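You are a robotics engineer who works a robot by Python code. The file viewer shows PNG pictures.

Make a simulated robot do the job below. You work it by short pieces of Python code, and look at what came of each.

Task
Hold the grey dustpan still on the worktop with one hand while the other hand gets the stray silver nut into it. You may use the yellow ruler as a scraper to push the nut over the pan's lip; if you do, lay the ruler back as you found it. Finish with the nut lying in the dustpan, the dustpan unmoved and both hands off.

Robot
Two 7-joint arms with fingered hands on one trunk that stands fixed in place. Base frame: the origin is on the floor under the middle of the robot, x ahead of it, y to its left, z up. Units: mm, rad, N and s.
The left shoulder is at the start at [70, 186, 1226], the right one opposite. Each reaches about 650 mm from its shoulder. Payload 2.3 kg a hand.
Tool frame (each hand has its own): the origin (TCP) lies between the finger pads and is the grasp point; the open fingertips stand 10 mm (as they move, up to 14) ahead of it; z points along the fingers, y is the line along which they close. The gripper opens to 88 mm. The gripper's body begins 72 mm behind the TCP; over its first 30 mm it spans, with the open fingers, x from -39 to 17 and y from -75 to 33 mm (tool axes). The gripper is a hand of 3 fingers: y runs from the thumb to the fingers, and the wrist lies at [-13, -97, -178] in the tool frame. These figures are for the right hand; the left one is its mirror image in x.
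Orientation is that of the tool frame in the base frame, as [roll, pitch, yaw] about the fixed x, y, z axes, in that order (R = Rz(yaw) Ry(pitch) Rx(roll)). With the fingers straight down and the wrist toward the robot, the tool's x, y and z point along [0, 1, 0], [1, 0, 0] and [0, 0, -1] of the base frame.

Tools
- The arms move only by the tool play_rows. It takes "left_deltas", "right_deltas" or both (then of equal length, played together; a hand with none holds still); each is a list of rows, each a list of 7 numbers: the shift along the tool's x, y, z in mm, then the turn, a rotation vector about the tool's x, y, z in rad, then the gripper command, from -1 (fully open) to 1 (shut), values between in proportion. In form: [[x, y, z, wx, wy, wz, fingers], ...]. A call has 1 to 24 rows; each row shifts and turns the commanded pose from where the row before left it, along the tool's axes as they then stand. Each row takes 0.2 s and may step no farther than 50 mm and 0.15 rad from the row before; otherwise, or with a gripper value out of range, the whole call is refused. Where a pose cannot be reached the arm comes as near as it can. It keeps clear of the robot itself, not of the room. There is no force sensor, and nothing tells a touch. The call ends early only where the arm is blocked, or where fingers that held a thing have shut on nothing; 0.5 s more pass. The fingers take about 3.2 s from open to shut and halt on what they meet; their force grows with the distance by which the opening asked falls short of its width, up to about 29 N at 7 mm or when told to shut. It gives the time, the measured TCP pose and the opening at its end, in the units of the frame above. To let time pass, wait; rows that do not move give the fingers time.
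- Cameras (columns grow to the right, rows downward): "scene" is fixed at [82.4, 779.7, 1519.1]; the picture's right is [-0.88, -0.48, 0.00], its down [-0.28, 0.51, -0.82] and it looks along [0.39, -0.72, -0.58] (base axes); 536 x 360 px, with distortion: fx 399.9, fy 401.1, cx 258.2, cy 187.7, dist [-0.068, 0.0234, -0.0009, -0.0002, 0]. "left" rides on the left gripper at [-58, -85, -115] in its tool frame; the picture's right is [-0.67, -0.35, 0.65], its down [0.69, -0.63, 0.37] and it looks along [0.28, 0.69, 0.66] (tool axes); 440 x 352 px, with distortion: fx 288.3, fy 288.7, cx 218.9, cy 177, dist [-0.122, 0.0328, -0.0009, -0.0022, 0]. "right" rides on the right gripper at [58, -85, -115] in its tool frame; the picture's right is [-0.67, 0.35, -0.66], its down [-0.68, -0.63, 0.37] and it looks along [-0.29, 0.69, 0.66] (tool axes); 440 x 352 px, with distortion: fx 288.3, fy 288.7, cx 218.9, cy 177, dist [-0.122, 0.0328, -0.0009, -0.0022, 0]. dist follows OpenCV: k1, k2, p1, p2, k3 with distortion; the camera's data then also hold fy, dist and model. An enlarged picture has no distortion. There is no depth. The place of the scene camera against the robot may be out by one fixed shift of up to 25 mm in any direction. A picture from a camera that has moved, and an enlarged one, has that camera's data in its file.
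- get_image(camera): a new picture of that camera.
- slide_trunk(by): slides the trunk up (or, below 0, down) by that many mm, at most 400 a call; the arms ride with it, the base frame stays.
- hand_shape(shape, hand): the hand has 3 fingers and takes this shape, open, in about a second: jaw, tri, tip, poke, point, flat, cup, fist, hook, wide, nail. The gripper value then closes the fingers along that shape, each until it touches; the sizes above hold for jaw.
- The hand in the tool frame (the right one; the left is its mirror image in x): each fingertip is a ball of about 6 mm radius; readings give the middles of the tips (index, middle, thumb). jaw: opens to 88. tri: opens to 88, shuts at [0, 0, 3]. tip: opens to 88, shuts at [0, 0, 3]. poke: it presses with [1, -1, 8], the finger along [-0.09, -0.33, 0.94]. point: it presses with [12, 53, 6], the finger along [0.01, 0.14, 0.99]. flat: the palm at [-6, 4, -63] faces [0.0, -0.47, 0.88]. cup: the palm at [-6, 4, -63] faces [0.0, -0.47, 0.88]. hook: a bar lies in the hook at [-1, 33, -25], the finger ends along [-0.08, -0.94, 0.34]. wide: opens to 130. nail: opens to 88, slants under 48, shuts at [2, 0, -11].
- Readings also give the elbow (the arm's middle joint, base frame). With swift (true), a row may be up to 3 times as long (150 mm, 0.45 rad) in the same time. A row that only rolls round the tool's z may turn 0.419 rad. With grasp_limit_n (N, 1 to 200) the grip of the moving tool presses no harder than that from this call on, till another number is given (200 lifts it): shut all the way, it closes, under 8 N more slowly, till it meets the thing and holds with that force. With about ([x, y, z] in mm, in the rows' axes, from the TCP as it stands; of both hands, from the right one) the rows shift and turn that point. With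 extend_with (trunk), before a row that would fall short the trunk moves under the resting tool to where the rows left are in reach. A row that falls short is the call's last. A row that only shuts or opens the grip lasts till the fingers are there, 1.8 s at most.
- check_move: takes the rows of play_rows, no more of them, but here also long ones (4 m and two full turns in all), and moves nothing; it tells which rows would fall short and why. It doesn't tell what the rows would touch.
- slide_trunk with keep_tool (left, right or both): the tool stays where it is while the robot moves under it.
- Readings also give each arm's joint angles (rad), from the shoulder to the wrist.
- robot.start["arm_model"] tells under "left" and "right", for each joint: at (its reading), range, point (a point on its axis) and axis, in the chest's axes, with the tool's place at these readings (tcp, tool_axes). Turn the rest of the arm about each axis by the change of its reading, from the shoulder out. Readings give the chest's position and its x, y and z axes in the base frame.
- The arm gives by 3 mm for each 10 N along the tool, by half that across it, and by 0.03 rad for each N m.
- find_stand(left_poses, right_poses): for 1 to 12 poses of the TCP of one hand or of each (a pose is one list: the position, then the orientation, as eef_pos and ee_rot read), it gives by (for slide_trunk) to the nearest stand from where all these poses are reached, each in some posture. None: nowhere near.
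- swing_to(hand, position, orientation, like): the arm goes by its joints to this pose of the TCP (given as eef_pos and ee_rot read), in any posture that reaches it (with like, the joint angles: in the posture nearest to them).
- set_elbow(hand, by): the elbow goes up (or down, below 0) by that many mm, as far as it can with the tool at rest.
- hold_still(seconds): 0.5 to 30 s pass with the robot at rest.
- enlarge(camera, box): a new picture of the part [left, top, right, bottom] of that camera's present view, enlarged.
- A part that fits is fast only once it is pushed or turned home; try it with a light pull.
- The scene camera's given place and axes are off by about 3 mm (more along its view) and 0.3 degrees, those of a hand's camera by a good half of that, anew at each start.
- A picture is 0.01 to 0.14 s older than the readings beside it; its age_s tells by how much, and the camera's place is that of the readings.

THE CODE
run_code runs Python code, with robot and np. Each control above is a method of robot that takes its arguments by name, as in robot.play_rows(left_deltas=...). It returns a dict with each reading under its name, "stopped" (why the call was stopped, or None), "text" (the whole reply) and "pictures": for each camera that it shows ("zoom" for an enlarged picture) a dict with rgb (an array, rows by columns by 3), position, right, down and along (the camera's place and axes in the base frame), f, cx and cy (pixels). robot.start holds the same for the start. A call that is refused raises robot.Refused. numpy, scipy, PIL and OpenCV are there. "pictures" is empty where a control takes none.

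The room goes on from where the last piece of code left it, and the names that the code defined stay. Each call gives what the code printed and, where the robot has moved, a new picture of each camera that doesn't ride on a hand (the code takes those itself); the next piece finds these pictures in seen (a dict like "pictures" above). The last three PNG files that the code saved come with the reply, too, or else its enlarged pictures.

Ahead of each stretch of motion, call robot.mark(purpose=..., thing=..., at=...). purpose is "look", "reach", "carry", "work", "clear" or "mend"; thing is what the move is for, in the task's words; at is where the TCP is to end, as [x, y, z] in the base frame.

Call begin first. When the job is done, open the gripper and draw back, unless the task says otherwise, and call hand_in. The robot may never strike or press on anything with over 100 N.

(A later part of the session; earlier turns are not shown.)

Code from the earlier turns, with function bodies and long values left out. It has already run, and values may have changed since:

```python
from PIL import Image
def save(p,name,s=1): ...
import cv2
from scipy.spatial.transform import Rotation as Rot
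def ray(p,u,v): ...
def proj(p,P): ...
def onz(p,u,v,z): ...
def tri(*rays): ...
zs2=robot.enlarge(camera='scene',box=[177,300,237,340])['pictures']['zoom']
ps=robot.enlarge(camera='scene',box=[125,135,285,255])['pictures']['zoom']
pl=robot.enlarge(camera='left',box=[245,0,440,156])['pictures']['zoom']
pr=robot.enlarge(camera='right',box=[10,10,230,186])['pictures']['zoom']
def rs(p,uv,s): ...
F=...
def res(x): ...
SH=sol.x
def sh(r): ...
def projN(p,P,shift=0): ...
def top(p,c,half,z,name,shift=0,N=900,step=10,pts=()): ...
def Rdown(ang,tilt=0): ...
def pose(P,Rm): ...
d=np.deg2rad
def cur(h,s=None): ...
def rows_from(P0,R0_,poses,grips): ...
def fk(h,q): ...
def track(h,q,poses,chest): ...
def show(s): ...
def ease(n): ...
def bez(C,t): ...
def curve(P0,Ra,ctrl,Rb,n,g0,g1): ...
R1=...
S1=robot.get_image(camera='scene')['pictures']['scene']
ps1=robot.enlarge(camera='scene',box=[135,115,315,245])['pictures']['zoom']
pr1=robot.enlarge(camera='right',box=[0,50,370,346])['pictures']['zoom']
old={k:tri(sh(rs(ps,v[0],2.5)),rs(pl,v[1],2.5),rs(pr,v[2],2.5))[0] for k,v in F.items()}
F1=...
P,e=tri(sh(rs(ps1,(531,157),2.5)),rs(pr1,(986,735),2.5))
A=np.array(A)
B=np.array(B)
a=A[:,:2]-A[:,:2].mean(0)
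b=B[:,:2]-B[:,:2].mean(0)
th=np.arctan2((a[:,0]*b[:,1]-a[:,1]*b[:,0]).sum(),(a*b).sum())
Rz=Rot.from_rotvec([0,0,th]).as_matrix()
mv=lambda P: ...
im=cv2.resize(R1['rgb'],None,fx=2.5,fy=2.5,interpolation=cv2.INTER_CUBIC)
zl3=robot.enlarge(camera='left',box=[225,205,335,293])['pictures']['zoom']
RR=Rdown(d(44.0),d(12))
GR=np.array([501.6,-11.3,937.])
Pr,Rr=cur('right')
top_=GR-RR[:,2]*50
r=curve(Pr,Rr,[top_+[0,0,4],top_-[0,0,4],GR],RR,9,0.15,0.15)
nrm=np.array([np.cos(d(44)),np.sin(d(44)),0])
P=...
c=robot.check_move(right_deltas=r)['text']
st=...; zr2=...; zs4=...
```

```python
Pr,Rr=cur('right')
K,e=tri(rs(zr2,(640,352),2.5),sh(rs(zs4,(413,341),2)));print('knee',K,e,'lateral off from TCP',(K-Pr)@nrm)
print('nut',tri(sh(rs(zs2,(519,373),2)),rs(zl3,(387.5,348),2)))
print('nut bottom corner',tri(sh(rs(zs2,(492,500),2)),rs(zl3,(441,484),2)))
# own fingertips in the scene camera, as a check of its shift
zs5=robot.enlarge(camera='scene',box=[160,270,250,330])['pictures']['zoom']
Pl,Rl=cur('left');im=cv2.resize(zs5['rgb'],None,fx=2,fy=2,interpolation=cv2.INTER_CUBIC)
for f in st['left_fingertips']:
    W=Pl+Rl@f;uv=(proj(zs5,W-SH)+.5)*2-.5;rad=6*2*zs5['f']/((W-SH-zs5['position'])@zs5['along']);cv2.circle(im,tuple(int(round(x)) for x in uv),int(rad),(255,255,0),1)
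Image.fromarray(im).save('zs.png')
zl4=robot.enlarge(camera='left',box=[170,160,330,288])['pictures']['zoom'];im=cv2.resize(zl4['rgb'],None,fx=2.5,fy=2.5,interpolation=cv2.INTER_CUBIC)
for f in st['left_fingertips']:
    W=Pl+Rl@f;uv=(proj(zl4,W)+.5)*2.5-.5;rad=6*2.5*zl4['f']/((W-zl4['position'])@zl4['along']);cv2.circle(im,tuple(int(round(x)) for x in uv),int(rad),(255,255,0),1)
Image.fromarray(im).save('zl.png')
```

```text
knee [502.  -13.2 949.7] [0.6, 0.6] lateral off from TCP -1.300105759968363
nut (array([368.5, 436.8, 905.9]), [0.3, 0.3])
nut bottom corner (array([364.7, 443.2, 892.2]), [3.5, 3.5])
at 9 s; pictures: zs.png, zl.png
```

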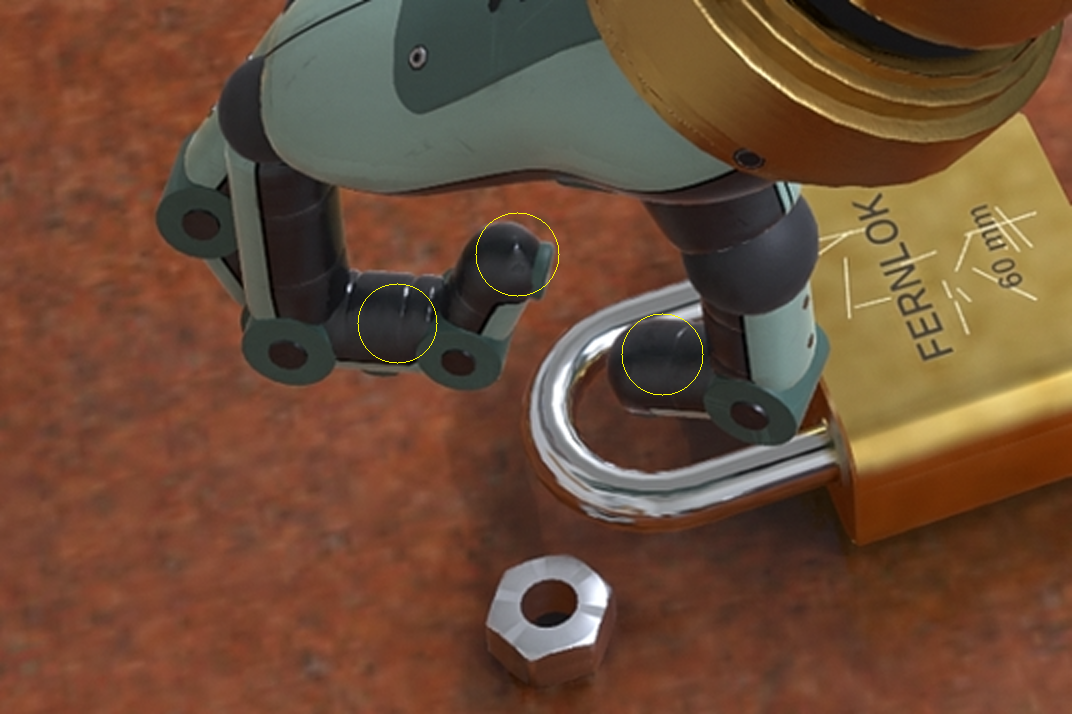

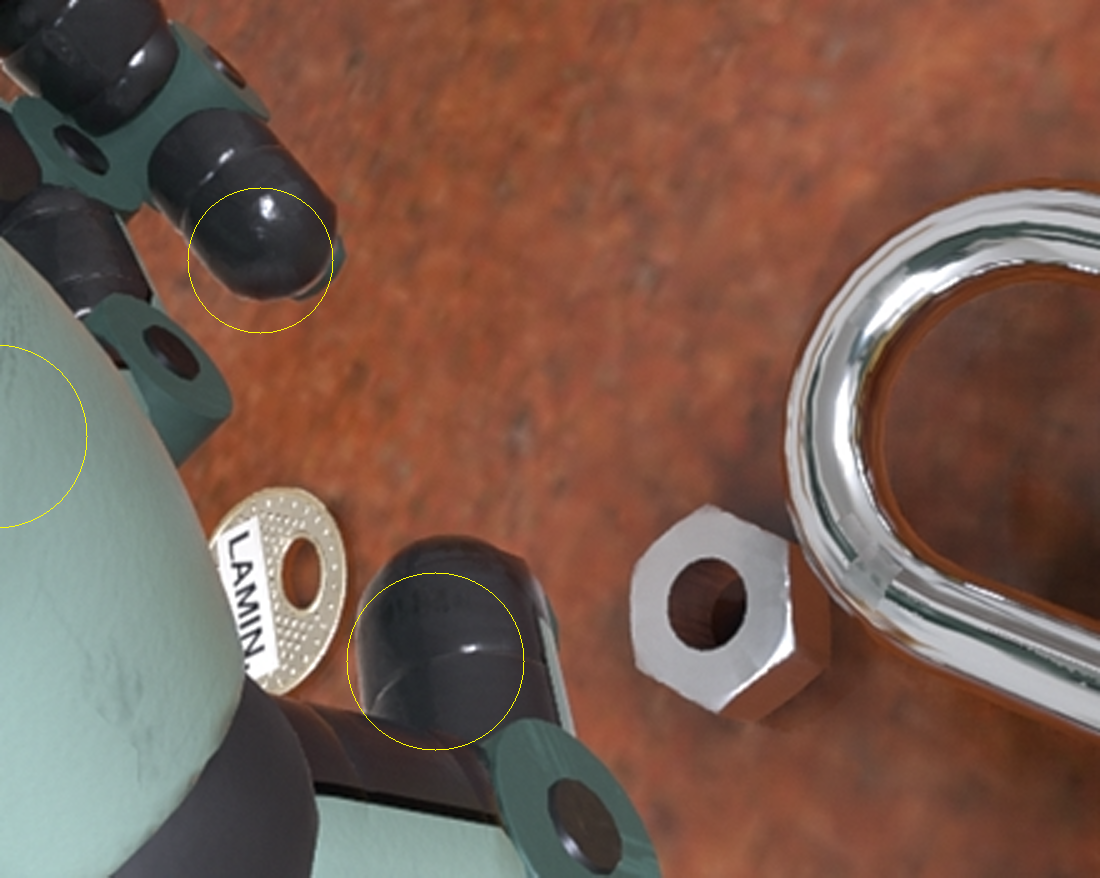

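```python
SH2=SH-np.array([0.57,1.13,-1.0]);LS=-np.array([1.6,-1.7,0.2])
a=rs(zs2,(519,373),2);b=rs(zl3,(387.5,348),2)
NUT,e=tri((a[0]+SH2,a[1]),(b[0]+LS,b[1]));print('nut',NUT,e)
Pr,Rr=cur('right');G2=Pr-nrm*1.0-[0,0,2]
robot.mark(purpose='work',thing='grey dustpan (hold it still by its side wall)',at=G2.tolist())
r=rows_from(Pr,Rr,[(G2,Rr)],[0.3])+[[0,0,0,0,0,0,1]]
st=robot.play_rows(right_deltas=r,grasp_limit_n=12);show(st)
zr3=robot.enlarge(camera='right',box=[120,170,290,306])['pictures']['zoom'];save(zr3,'zr.png',2)
ps2=robot.enlarge(camera='scene',box=[135,115,315,245])['pictures']['zoom'];save(ps2,'zs.png',2.5)
```

```text
nut [366.3 437.  909. ] [0.3, 0.3]
t 11.5
stopped None
left_eef_pos [368.1, 434.5, 951.7]
left_ee_rot [3.139, -0.001, 1.895]
left_gripper_width 28.2
left_fingertips [[-1.1, 20.2, -11.2], [6.4, -2.6, -40.0], [-1.1, -19.9, -13.1]]
left_joint angles [2.25, 0.162, -1.03, 1.859, -1.34, 0.86, 1.297]
right_eef_pos [501.1, -10.8, 936.2]
right_ee_rot [2.931, 0.001, 2.34]
right_gripper_width 0.0
right_fingertips [[5.1, 5.2, 3.3], [-9.3, 6.1, 3.7], [-0.4, -6.4, 2.5]]
right_joint angles [1.859, 0.417, 0.984, 1.536, 1.367, 0.321, -2.522]
chest position [5.9, 2.6, 1125.8]
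at 12 s; pictures: scene, zr.png, zs.png
```

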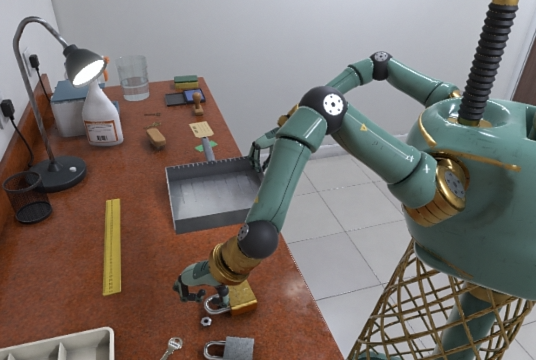

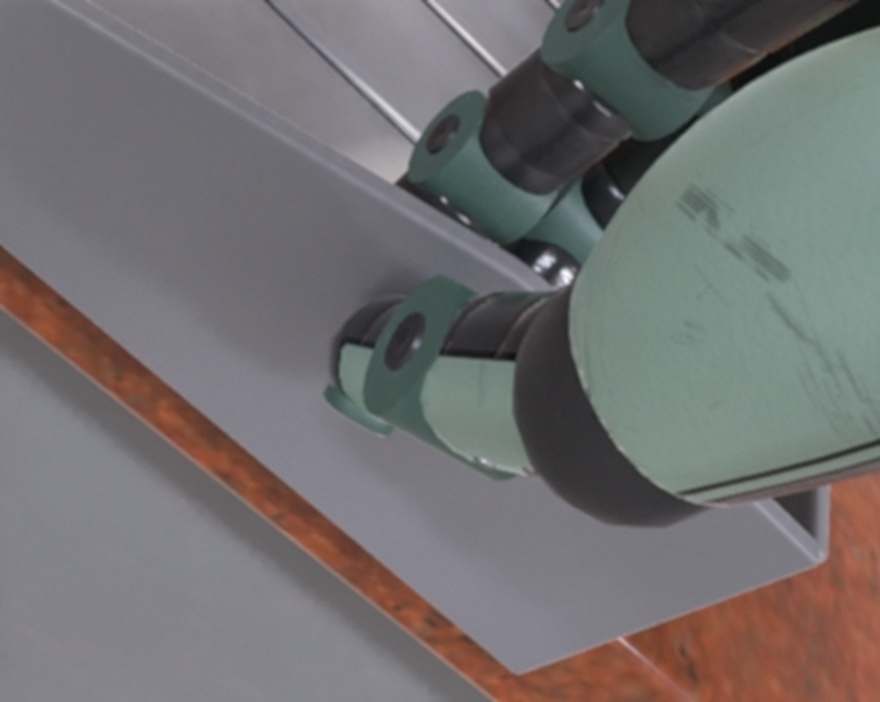

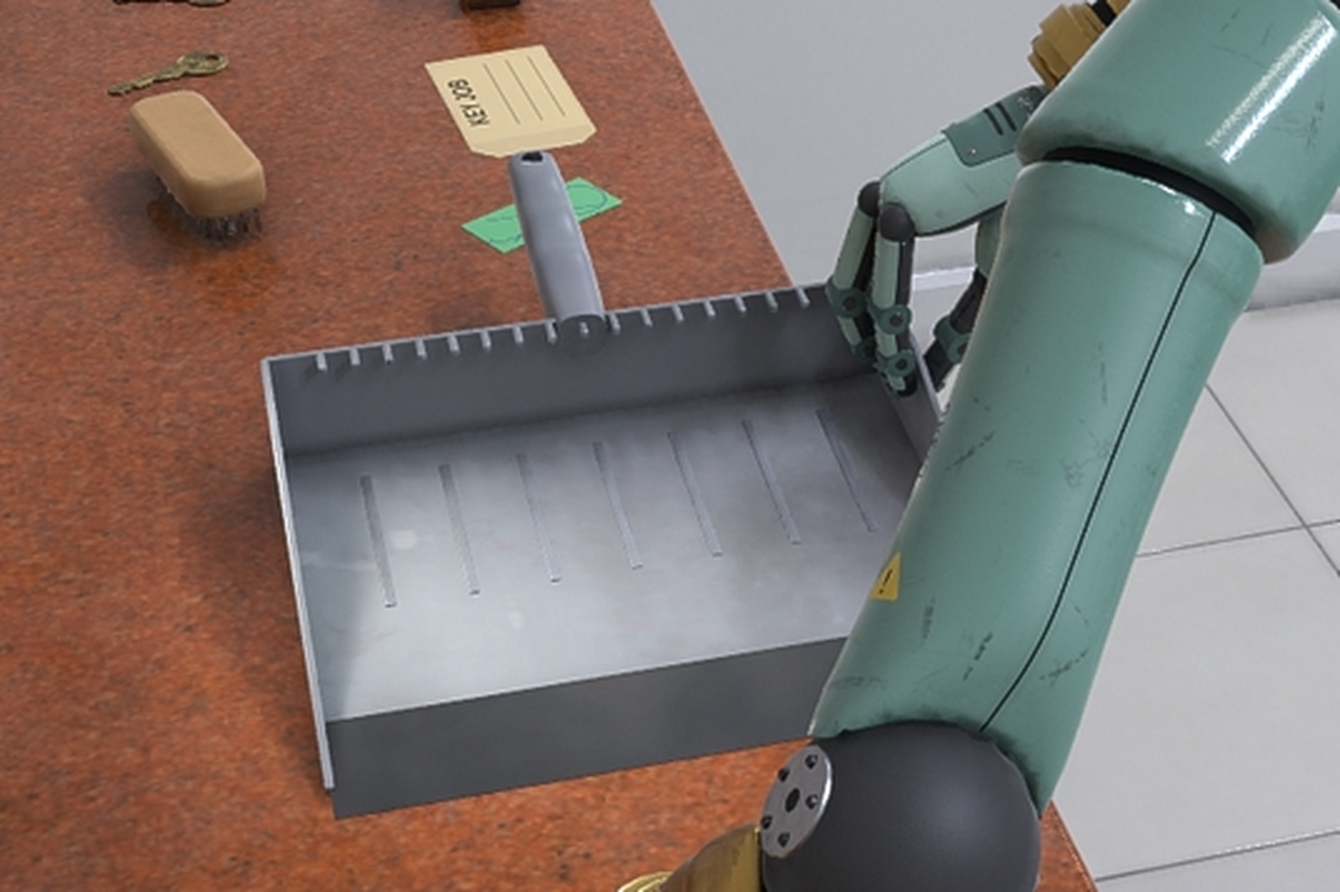

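```python
Pl,Rl=cur('left');RL=Rdown(d(18.3))
NUTc=np.array([367.0,437.0,0]);GL=NUTc-RL@[-1.1,0.15,0];GL[2]=900.5
robot.mark(purpose='reach',thing='silver nut',at=GL.tolist())
l=curve(Pl,Rl,[GL+[0,0,28],GL],RL,6,0.36,0.36)
st=robot.play_rows(left_deltas=l);show(st)
zs6=robot.enlarge(camera='scene',box=[165,290,255,350])['pictures']['zoom'];save(zs6,'zs.png',2)
zl6=robot.enlarge(camera='left',box=[170,160,330,288])['pictures']['zoom'];save(zl6,'zl.png',2.5)
```

```text
t 13.1
stopped None
left_eef_pos [368.2, 438.2, 899.1]
left_ee_rot [3.139, -0.003, 1.895]
left_gripper_width 28.2
left_fingertips [[-1.1, 20.2, -11.2], [6.4, -2.6, -40.0], [-1.1, -19.9, -13.1]]
left_joint angles [2.108, 0.262, -0.927, 1.82, -1.147, 0.848, 1.121]
right_eef_pos [501.5, -10.6, 936.2]
right_ee_rot [2.931, 0.001, 2.34]
right_gripper_width 0.0
right_fingertips [[6.3, 2.7, 3.1], [-9.5, 4.2, 2.9], [1.1, -8.0, 1.6]]
right_joint angles [1.859, 0.417, 0.984, 1.538, 1.363, 0.321, -2.519]
chest position [6.7, 2.1, 1125.6]
at 13 s; pictures: scene, zs.png, zl.png
```

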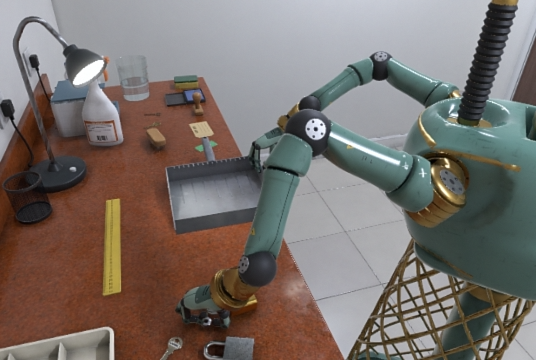

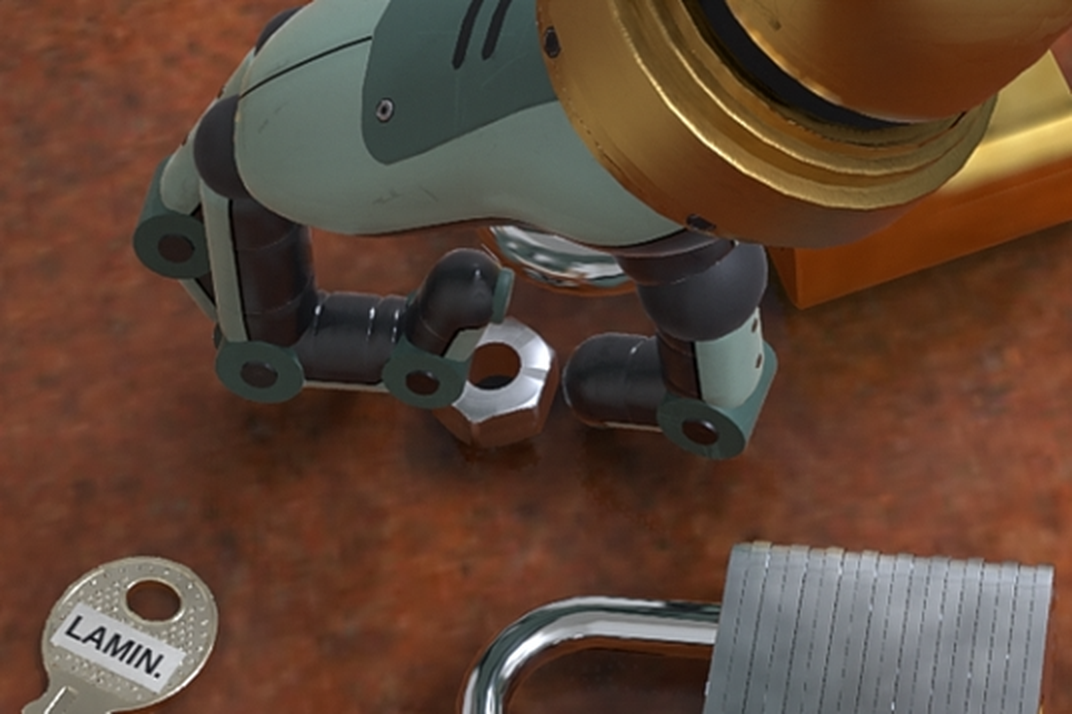

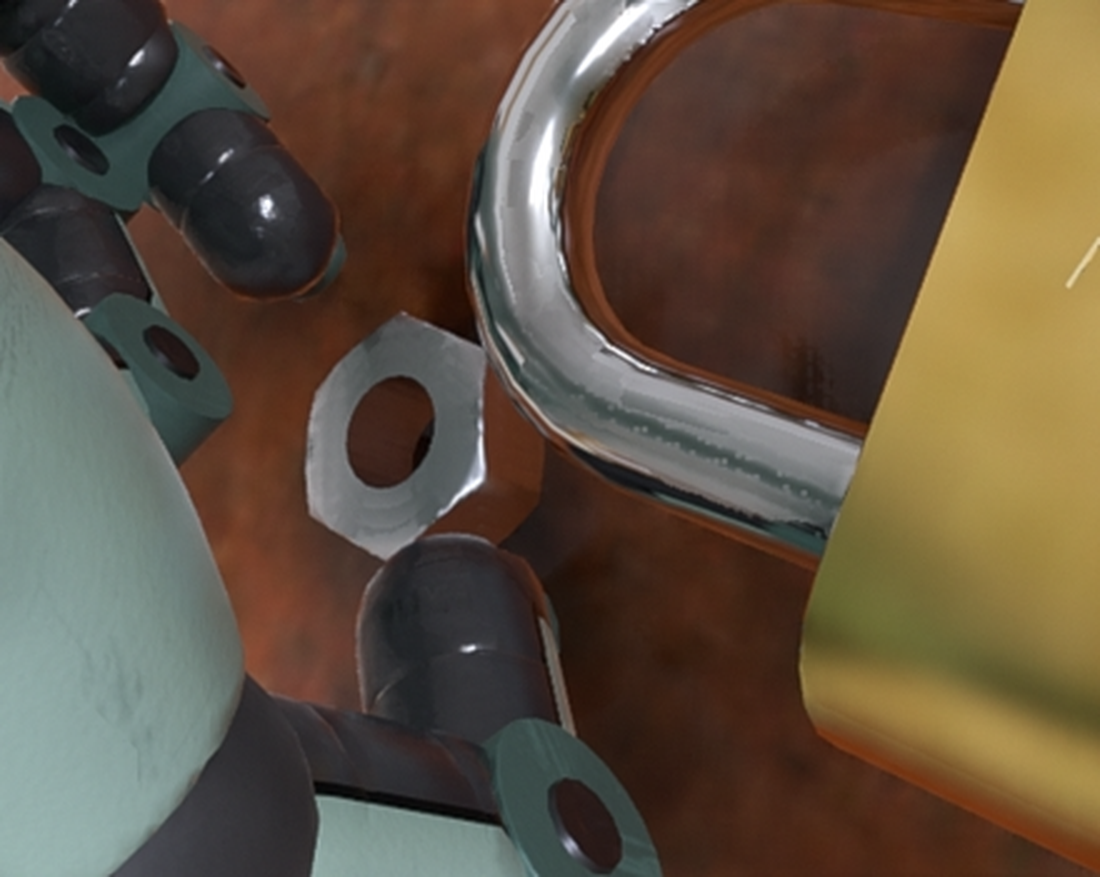

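```python
Pl,Rl=cur('left')
a=rs(zs2,(519,373),2);b=rs(zl3,(387.5,348),2);c_=rs(zl6,(390,432),2.5)
for nm,N in [('left-left',tri(b,c_)),('scene-left',tri(sh(a),c_)),('corr',tri((a[0]+SH2,a[1]),(c_[0]+LS,c_[1])))]:
    print(nm,N,'in tool',(Rl.T@(N[0]-Pl)).round(1))
T=tri(sh(rs(zs6,(610,380),2)),rs(zl6,(452,632),2.5));print('thumb',T,(Rl.T@(T[0]-Pl)).round(1))
def panshift(ref=ps1):
    p=robot.enlarge(camera='scene',box=[135,115,315,245])['pictures']['zoom'];out=[]
    g0=cv2.cvtColor(ref['rgb'],cv2.COLOR_RGB2GRAY);g1=cv2.cvtColor(p['rgb'],cv2.COLOR_RGB2GRAY)
    g0=cv2.resize(g0,None,fx=2.5,fy=2.5,interpolation=cv2.INTER_CUBIC);g1=cv2.resize(g1,None,fx=2.5,fy=2.5,interpolation=cv2.INTER_CUBIC)
    for (u,v),z in [((531,165),962),((270,365),950),((335,810),900),((582,330),950)]:
        m=cv2.matchTemplate(g1[v-55:v+55,u-55:u+55],g0[v-25:v+25,u-25:u+25],cv2.TM_CCOEFF_NORMED);_,mx,_,lo=cv2.minMaxLoc(m)
        du,dv=lo[0]-30,lo[1]-30
        out.append(((onz(ref,(u+du)/2.5,(v+dv)/2.5,z+9)-onz(ref,u/2.5,v/2.5,z+9))[:2].round(1).tolist(),round(mx,2)))
    return out,p
o,p=panshift();print(o)
```

```text
left-left (array([368.5, 436.7, 906.5]), [0.2, 0.2]) in tool [-1.5 -0.2 -7.4]
scene-left (array([368.2, 437. , 906.3]), [0.2, 0.2]) in tool [-1.1 -0.4 -7.2]
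corr (array([366. , 437. , 908.8]), [0.6, 0.6]) in tool [-0.4 -2.4 -9.7]
thumb (array([349.9, 432. , 909.2]), [0.6, 0.6]) [ -0.  -19.3 -10.2]
[([-1.5, -0.8], 0.99), ([-0.5, -1.1], 0.98), ([-0.3, -0.7], 0.97), ([-1.0, -0.6], 0.99)]
at 13 s; pictures: 060_zoom.png
```

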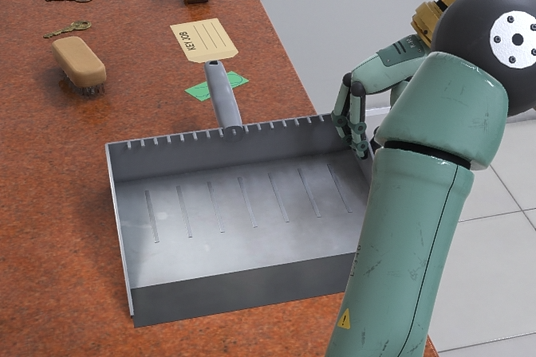

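```python
Pl,Rl=cur('left')
robot.mark(purpose='reach',thing='silver nut',at=(Pl+Rl@[0,-0.9,3.2]).tolist())
st=robot.play_rows(left_deltas=[[0,-0.9,3.2,0,0,0,0.36],[0,0,0,0,0,0,0.36],[0,0,0,0,0,0,1]],grasp_limit_n=5);show(st)
PG=cur('left')[0]
zs7=robot.enlarge(camera='scene',box=[165,290,255,350])['pictures']['zoom'];save(zs7,'zs.png',2)
zl7=robot.enlarge(camera='left',box=[170,160,330,288])['pictures']['zoom'];save(zl7,'zl.png',2.5)
```

```text
t 15.1
stopped None
left_eef_pos [365.6, 437.6, 897.0]
left_ee_rot [3.139, -0.001, 1.895]
left_gripper_width 11.8
left_fingertips [[-2.9, 9.9, -10.1], [6.6, -2.9, -44.4], [-2.7, -15.1, -11.9]]
left_joint angles [2.101, 0.264, -0.922, 1.826, -1.133, 0.85, 1.107]
right_eef_pos [501.2, -10.5, 936.3]
right_ee_rot [2.931, 0.001, 2.34]
right_gripper_width 0.0
right_fingertips [[5.8, 2.7, 4.1], [-9.5, 4.2, 2.9], [0.1, -6.9, 2.1]]
right_joint angles [1.859, 0.417, 0.984, 1.536, 1.367, 0.321, -2.52]
chest position [6.2, 2.2, 1125.6]
at 15 s; pictures: scene, zs.png, zl.png
```

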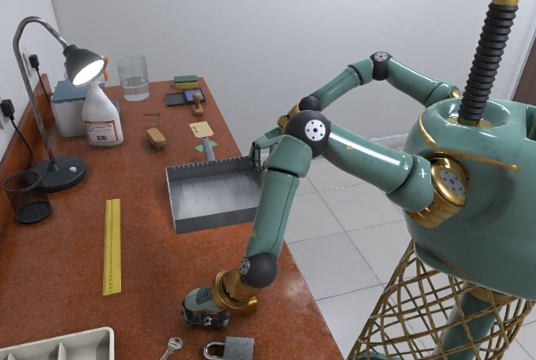

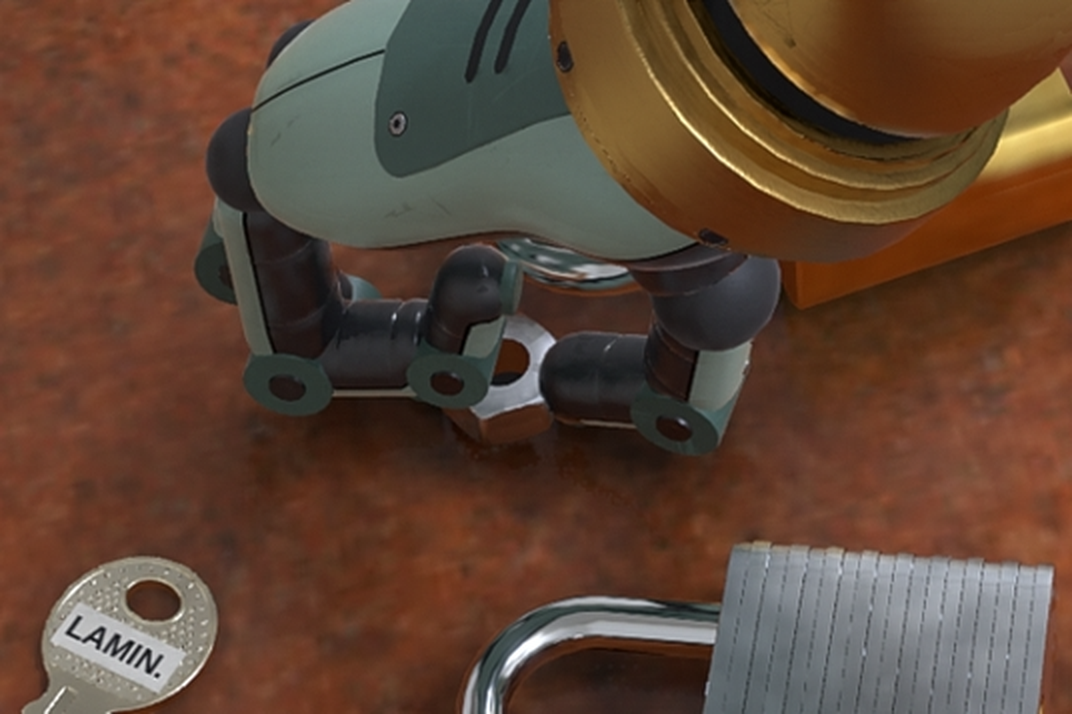

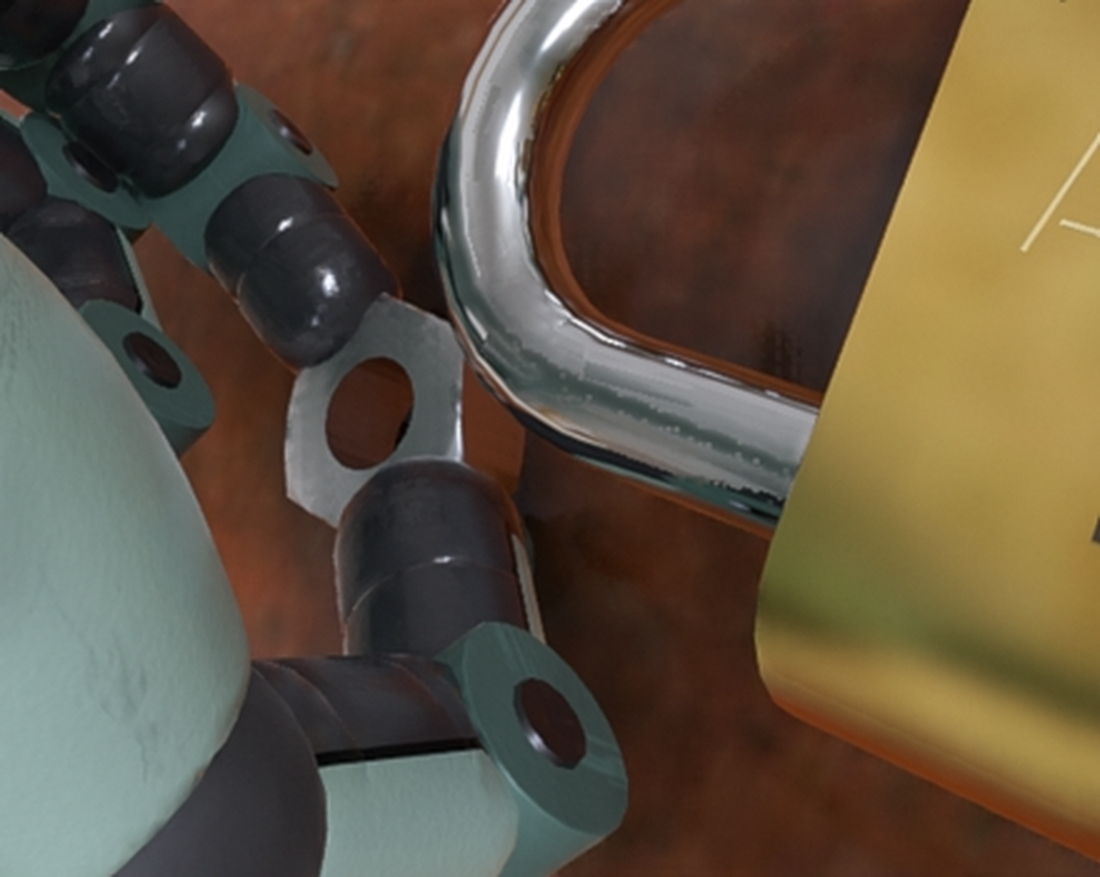

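```python
Pl,Rl=cur('left')
robot.mark(purpose='carry',thing='silver nut',at=(Pl+[0,0,40]).tolist())
st=robot.play_rows(left_deltas=[[0,0,-8,0,0,0,1]]*5);show(st)
zs8=robot.enlarge(camera='scene',box=[165,280,255,340])['pictures']['zoom'];save(zs8,'zs.png',2)
zl8=robot.enlarge(camera='left',box=[170,160,330,288])['pictures']['zoom'];save(zl8,'zl.png',2.5)
print(panshift()[0])
```

```text
t 16.5
stopped None
left_eef_pos [366.3, 438.3, 936.6]
left_ee_rot [3.141, -0.001, 1.895]
left_gripper_width 11.2
left_fingertips [[-2.9, 9.9, -10.1], [7.1, -2.7, -46.8], [-1.8, -14.1, -12.3]]
left_joint angles [2.222, 0.204, -1.004, 1.852, -1.292, 0.85, 1.236]
right_eef_pos [501.2, -10.6, 936.3]
right_ee_rot [2.931, 0.001, 2.34]
right_gripper_width 0.0
right_fingertips [[5.8, 2.7, 4.1], [-9.5, 4.2, 2.9], [0.1, -6.9, 2.1]]
right_joint angles [1.859, 0.417, 0.986, 1.536, 1.367, 0.321, -2.52]
chest position [6.3, 2.1, 1125.6]
[([-1.1, -0.6], 0.98), ([-0.5, -1.1], 0.97), ([-0.6, -0.9], 0.96), ([-1.0, -0.6], 0.98)]
at 17 s; pictures: scene, zs.png, zl.png
```

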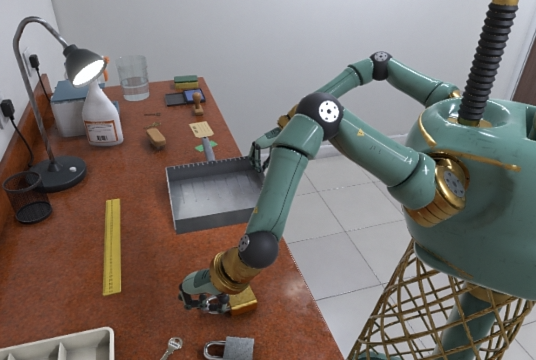

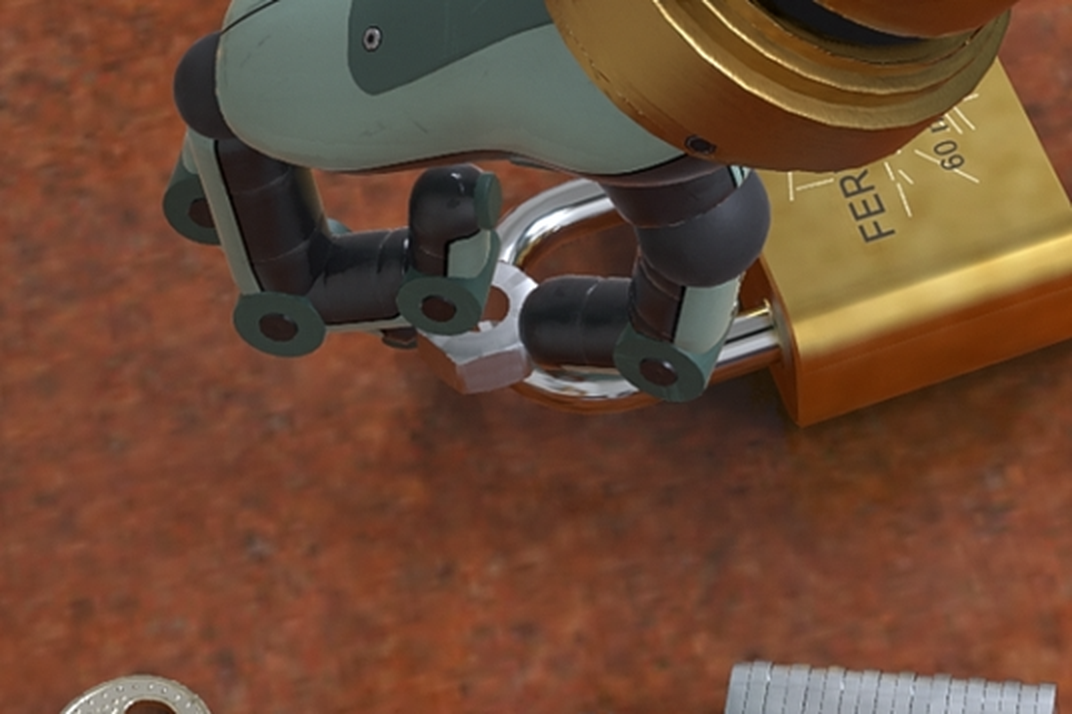

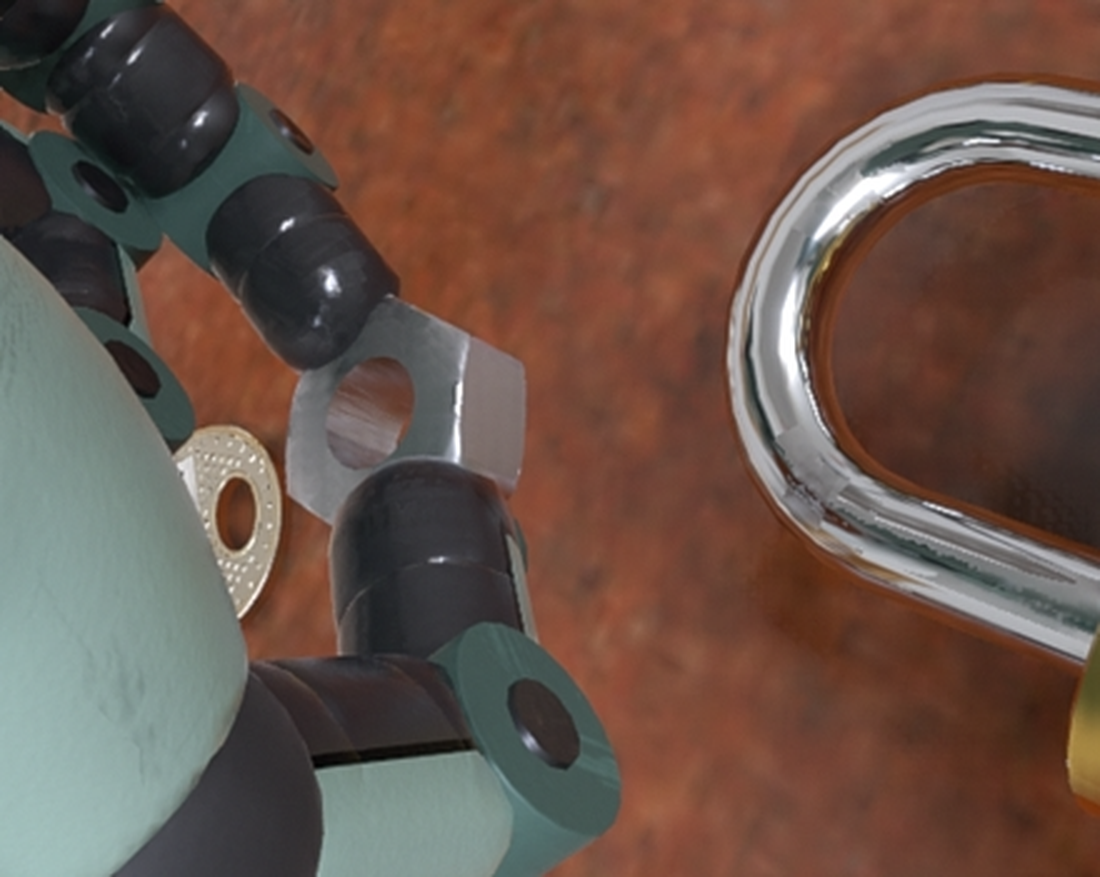

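```python
Pl,Rl=cur('left');RP=Rdown(d(-8));PP=np.array([552.,135.,902.5])
l=curve(Pl,Rl,[Pl+(PP-Pl)*[.35,.35,0]+[0,0,25],PP+[0,0,60],PP],RP,18,1,1)
print([round(np.linalg.norm(x[:3])) for x in l])
c=robot.check_move(left_deltas=l)['text'];print(c)
if c.startswith('every'):
    robot.mark(purpose='carry',thing='silver nut',at=PP.tolist())
    st=robot.play_rows(left_deltas=l);show(st)
    zl9=robot.enlarge(camera='left',box=[170,160,330,288])['pictures']['zoom'];save(zl9,'zl.png',2)
    R3=robot.get_image(camera='right')['pictures']['right'];save(R3,'r.png',2)
    Pl,Rl=cur('left');u,v=proj(R3,Pl+Rl@[-2,-2,-6]);print(u,v)
    zr9=robot.enlarge(camera='right',box=[int(u-45),int(max(0,v-36)),int(u+45),int(max(0,v-36)+72)])['pictures']['zoom'];save(zr9,'zr.png',2.5)
```

```text
[3, 9, 15, 21, 28, 33, 37, 40, 39, 37, 32, 26, 19, 14, 9, 6, 4, 1]
every row is in reach
left fingertips at the last pose, as now bent (base frame): [[561.0, 130.0, 912.0], [550.0, 142.0, 949.0], [538.0, 135.0, 914.0]]
t 21.1
stopped None
left_eef_pos [550.4, 135.9, 902.5]
left_ee_rot [3.142, -0.003, 1.427]
left_gripper_width 12.3
left_fingertips [[-1.5, 10.5, -10.9], [7.0, -1.5, -47.9], [-3.0, -13.9, -11.5]]
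left_joint angles [2.042, -0.241, -0.244, 1.262, -1.939, 0.3, 2.124]
right_eef_pos [501.9, -12.1, 935.8]
right_ee_rot [2.931, 0.001, 2.34]
right_gripper_width 0.0
right_fingertips [[5.8, 2.7, 4.1], [-9.5, 4.2, 2.9], [0.1, -6.9, 2.1]]
right_joint angles [1.861, 0.415, 0.986, 1.539, 1.356, 0.325, -2.51]
chest position [7.3, -0.1, 1126.5]
163.68873886600397 84.27552277329038
at 21 s; pictures: scene, zl.png, r.png, zr.png
```

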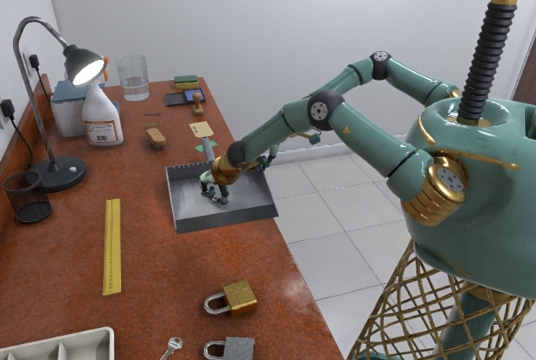

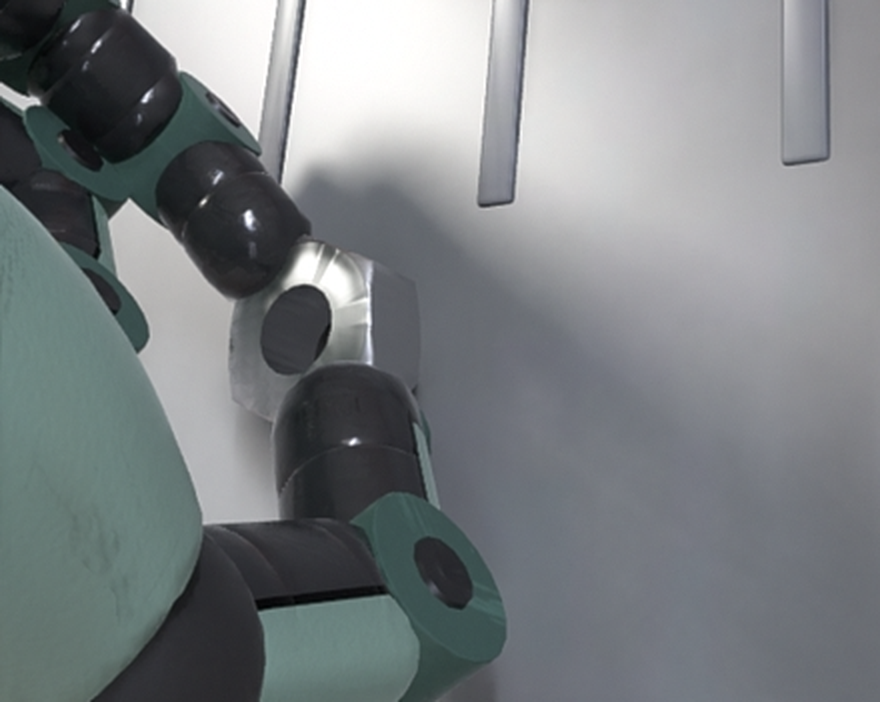

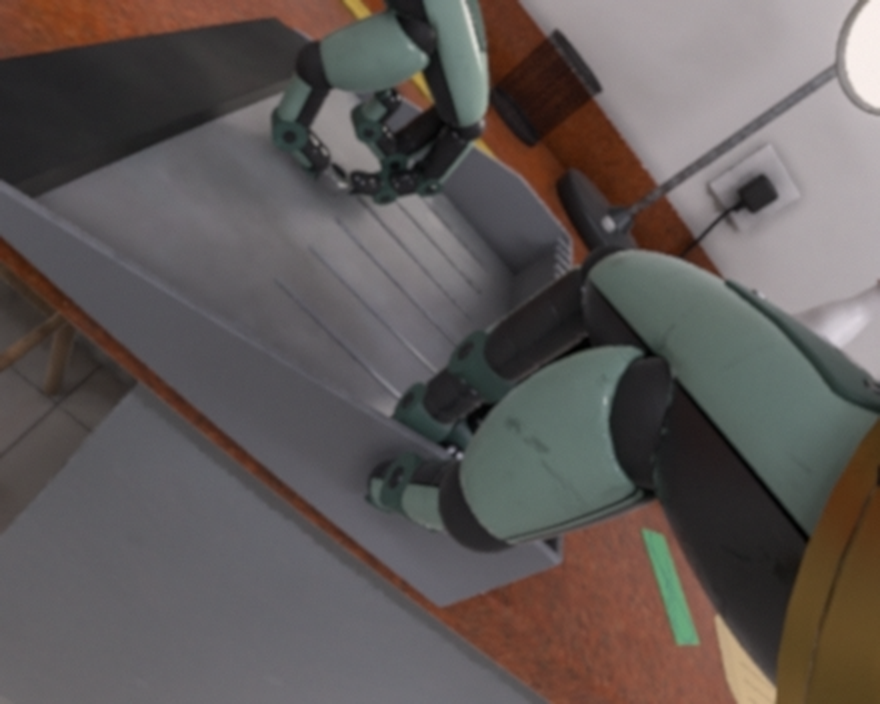

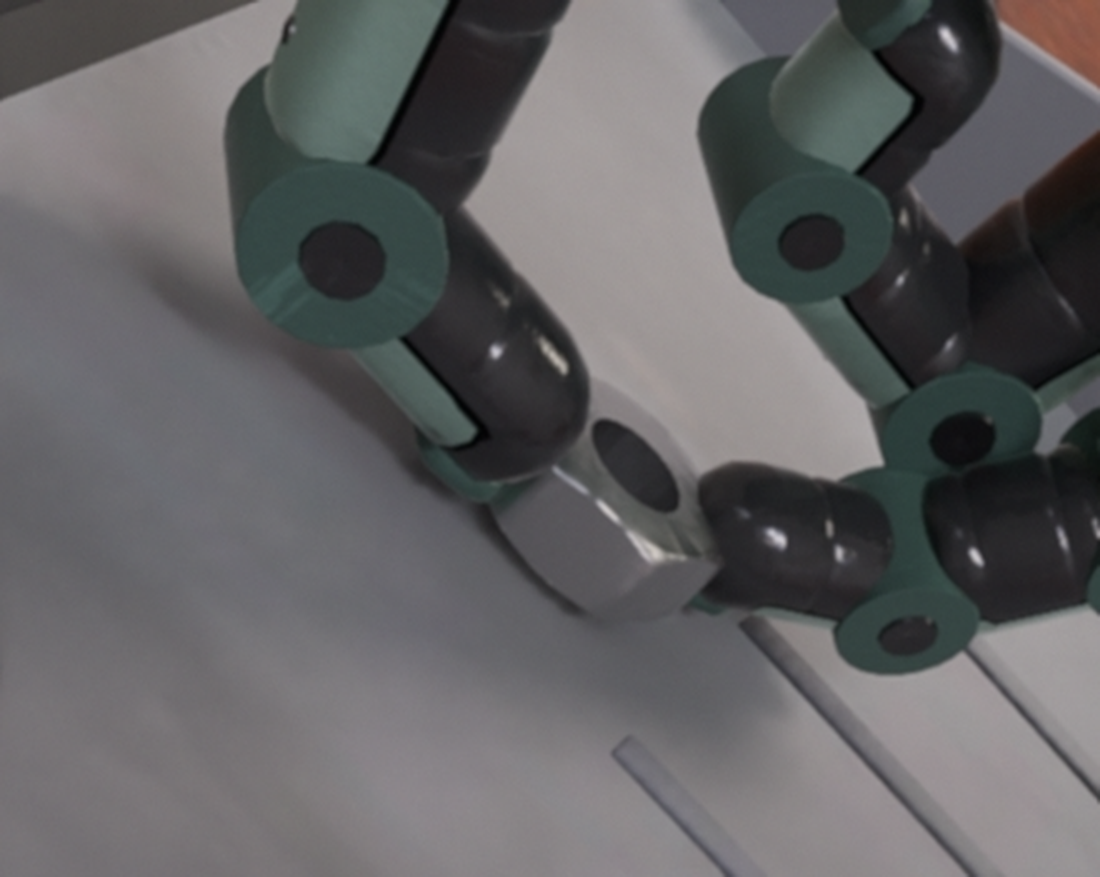

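```python
Pl,Rl=cur('left');PE=np.array([420.,300.,1050.])
l=curve(Pl,Rl,[Pl+[0,0,70],Pl+[-30,40,135],PE],Rdown(0),12,0.33,0.33)
c=robot.check_move(left_deltas=l)['text'];print(c)
if c.startswith('every'):
    robot.mark(purpose='clear',thing='silver nut',at=PE.tolist())
    st=robot.play_rows(left_deltas=[[0,0,0,0,0,0,0.33]]+l);show(st)
    o,p=panshift();print(o);save(p,'zs.png',2.5)
    R4=robot.get_image(camera='right')['pictures']['right'];save(R4,'r.png',2)
```

```text
every row is in reach
left fingertips at the last pose, as now bent (base frame): [[431.0, 297.0, 1060.0], [419.0, 306.0, 1097.0], [407.0, 296.0, 1061.0]]
t 25.6
stopped None
left_eef_pos [421.0, 298.3, 1049.0]
left_ee_rot [3.14, 0.002, 1.576]
left_gripper_width 29.2
left_fingertips [[-0.4, 20.6, -9.7], [7.0, -3.1, -39.8], [-1.4, -21.0, -11.8]]
left_joint angles [2.784, 0.023, -0.555, 1.887, -2.143, 0.545, 1.888]
right_eef_pos [501.0, -10.6, 936.4]
right_ee_rot [2.931, 0.001, 2.34]
right_gripper_width 0.0
right_fingertips [[5.8, 2.7, 4.1], [-9.5, 4.2, 2.9], [0.1, -6.9, 2.1]]
right_joint angles [1.859, 0.414, 0.986, 1.532, 1.37, 0.323, -2.522]
chest position [5.1, -0.7, 1126.7]
[([-1.0, -1.5], 0.99), ([-1.2, -1.5], 0.97), ([-1.1, -1.2], 0.93), ([-1.3, -1.5], 0.81)]
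at 26 s; pictures: scene, zs.png, r.png
```

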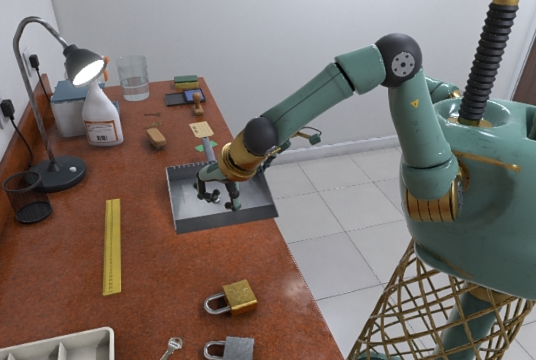

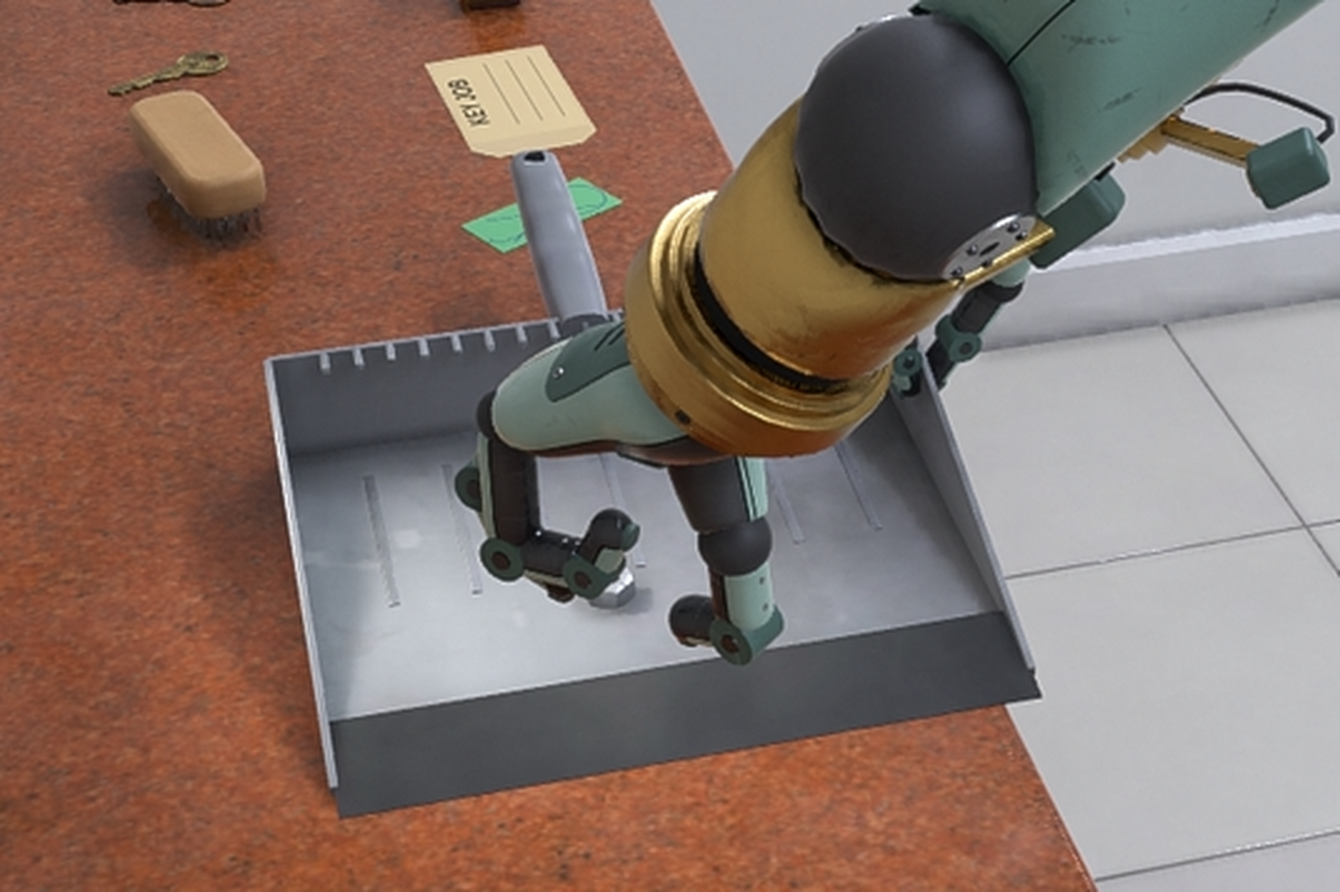

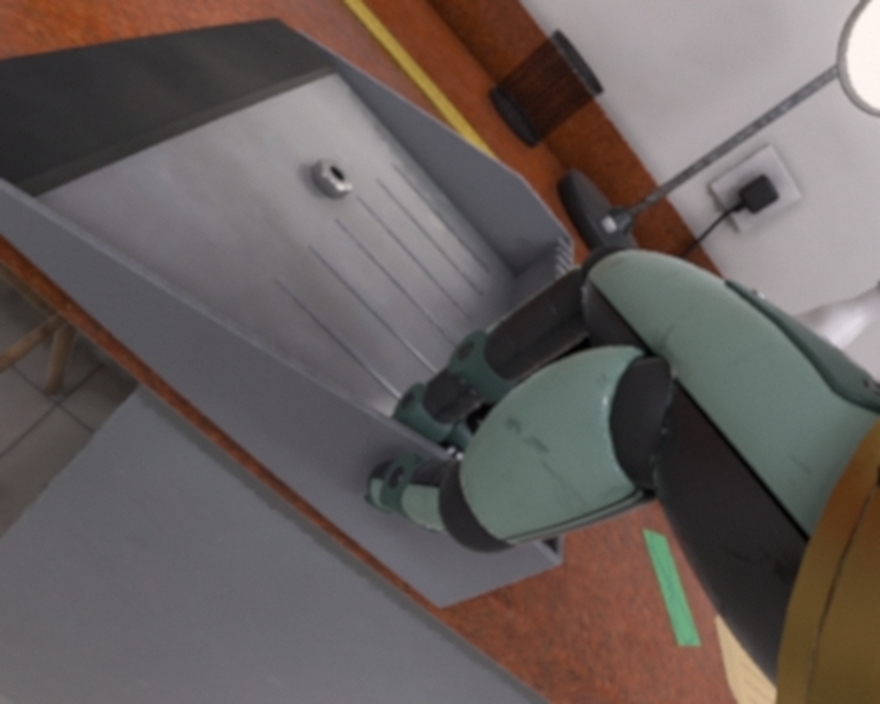

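```python
Pr,Rr=cur('right');PE=np.array([440.,-50.,1060.])
r=curve(Pr,Rr,[Pr-Rr[:,2]*85,PE],Rdown(d(30),d(10)),9,0.1,-0.7)
c=robot.check_move(right_deltas=r)['text'];print(c)
if c.startswith('every'):
    robot.mark(purpose='clear',thing='grey dustpan',at=PE.tolist())
    st=robot.play_rows(right_deltas=[[0,0,0,0,0,0,0.1]]+r);show(st)
    o,p=panshift();print(o)
    S5=robot.get_image(camera='scene')['pictures']['scene'];save(S5,'s.png',2.5)
    R5=robot.get_image(camera='right')['pictures']['right'];save(R5,'r.png',2)
    L5=robot.get_image(camera='left')['pictures']['left'];save(L5,'l.png',2)
```

```text
every row is in reach
right fingertips at the last pose, as now bent (base frame): [[440.0, -44.0, 1056.0], [449.0, -57.0, 1057.0], [434.0, -54.0, 1056.0]]
t 29.8
stopped None
left_eef_pos [420.9, 298.2, 1049.3]
left_ee_rot [3.14, 0.002, 1.576]
left_gripper_width 29.2
left_fingertips [[-0.4, 20.6, -9.7], [7.0, -3.1, -39.8], [-1.4, -21.0, -11.8]]
left_joint angles [2.784, 0.023, -0.553, 1.885, -2.143, 0.545, 1.888]
right_eef_pos [440.1, -51.0, 1059.9]
right_ee_rot [2.971, -0.002, 2.094]
right_gripper_width 75.7
right_fingertips [[4.9, 42.9, 3.3], [-8.8, 43.1, 3.1], [-0.1, -45.2, 2.9]]
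right_joint angles [2.349, 0.614, 1.03, 1.951, 1.492, 0.714, -2.208]
chest position [5.7, 0.0, 1125.4]
[([-1.3, -1.7], 0.99), ([-1.2, -1.5], 0.96), ([-1.4, -1.4], 0.92), ([-1.3, -1.5], 0.8)]
at 30 s; pictures: scene, s.png, r.png, l.png
```

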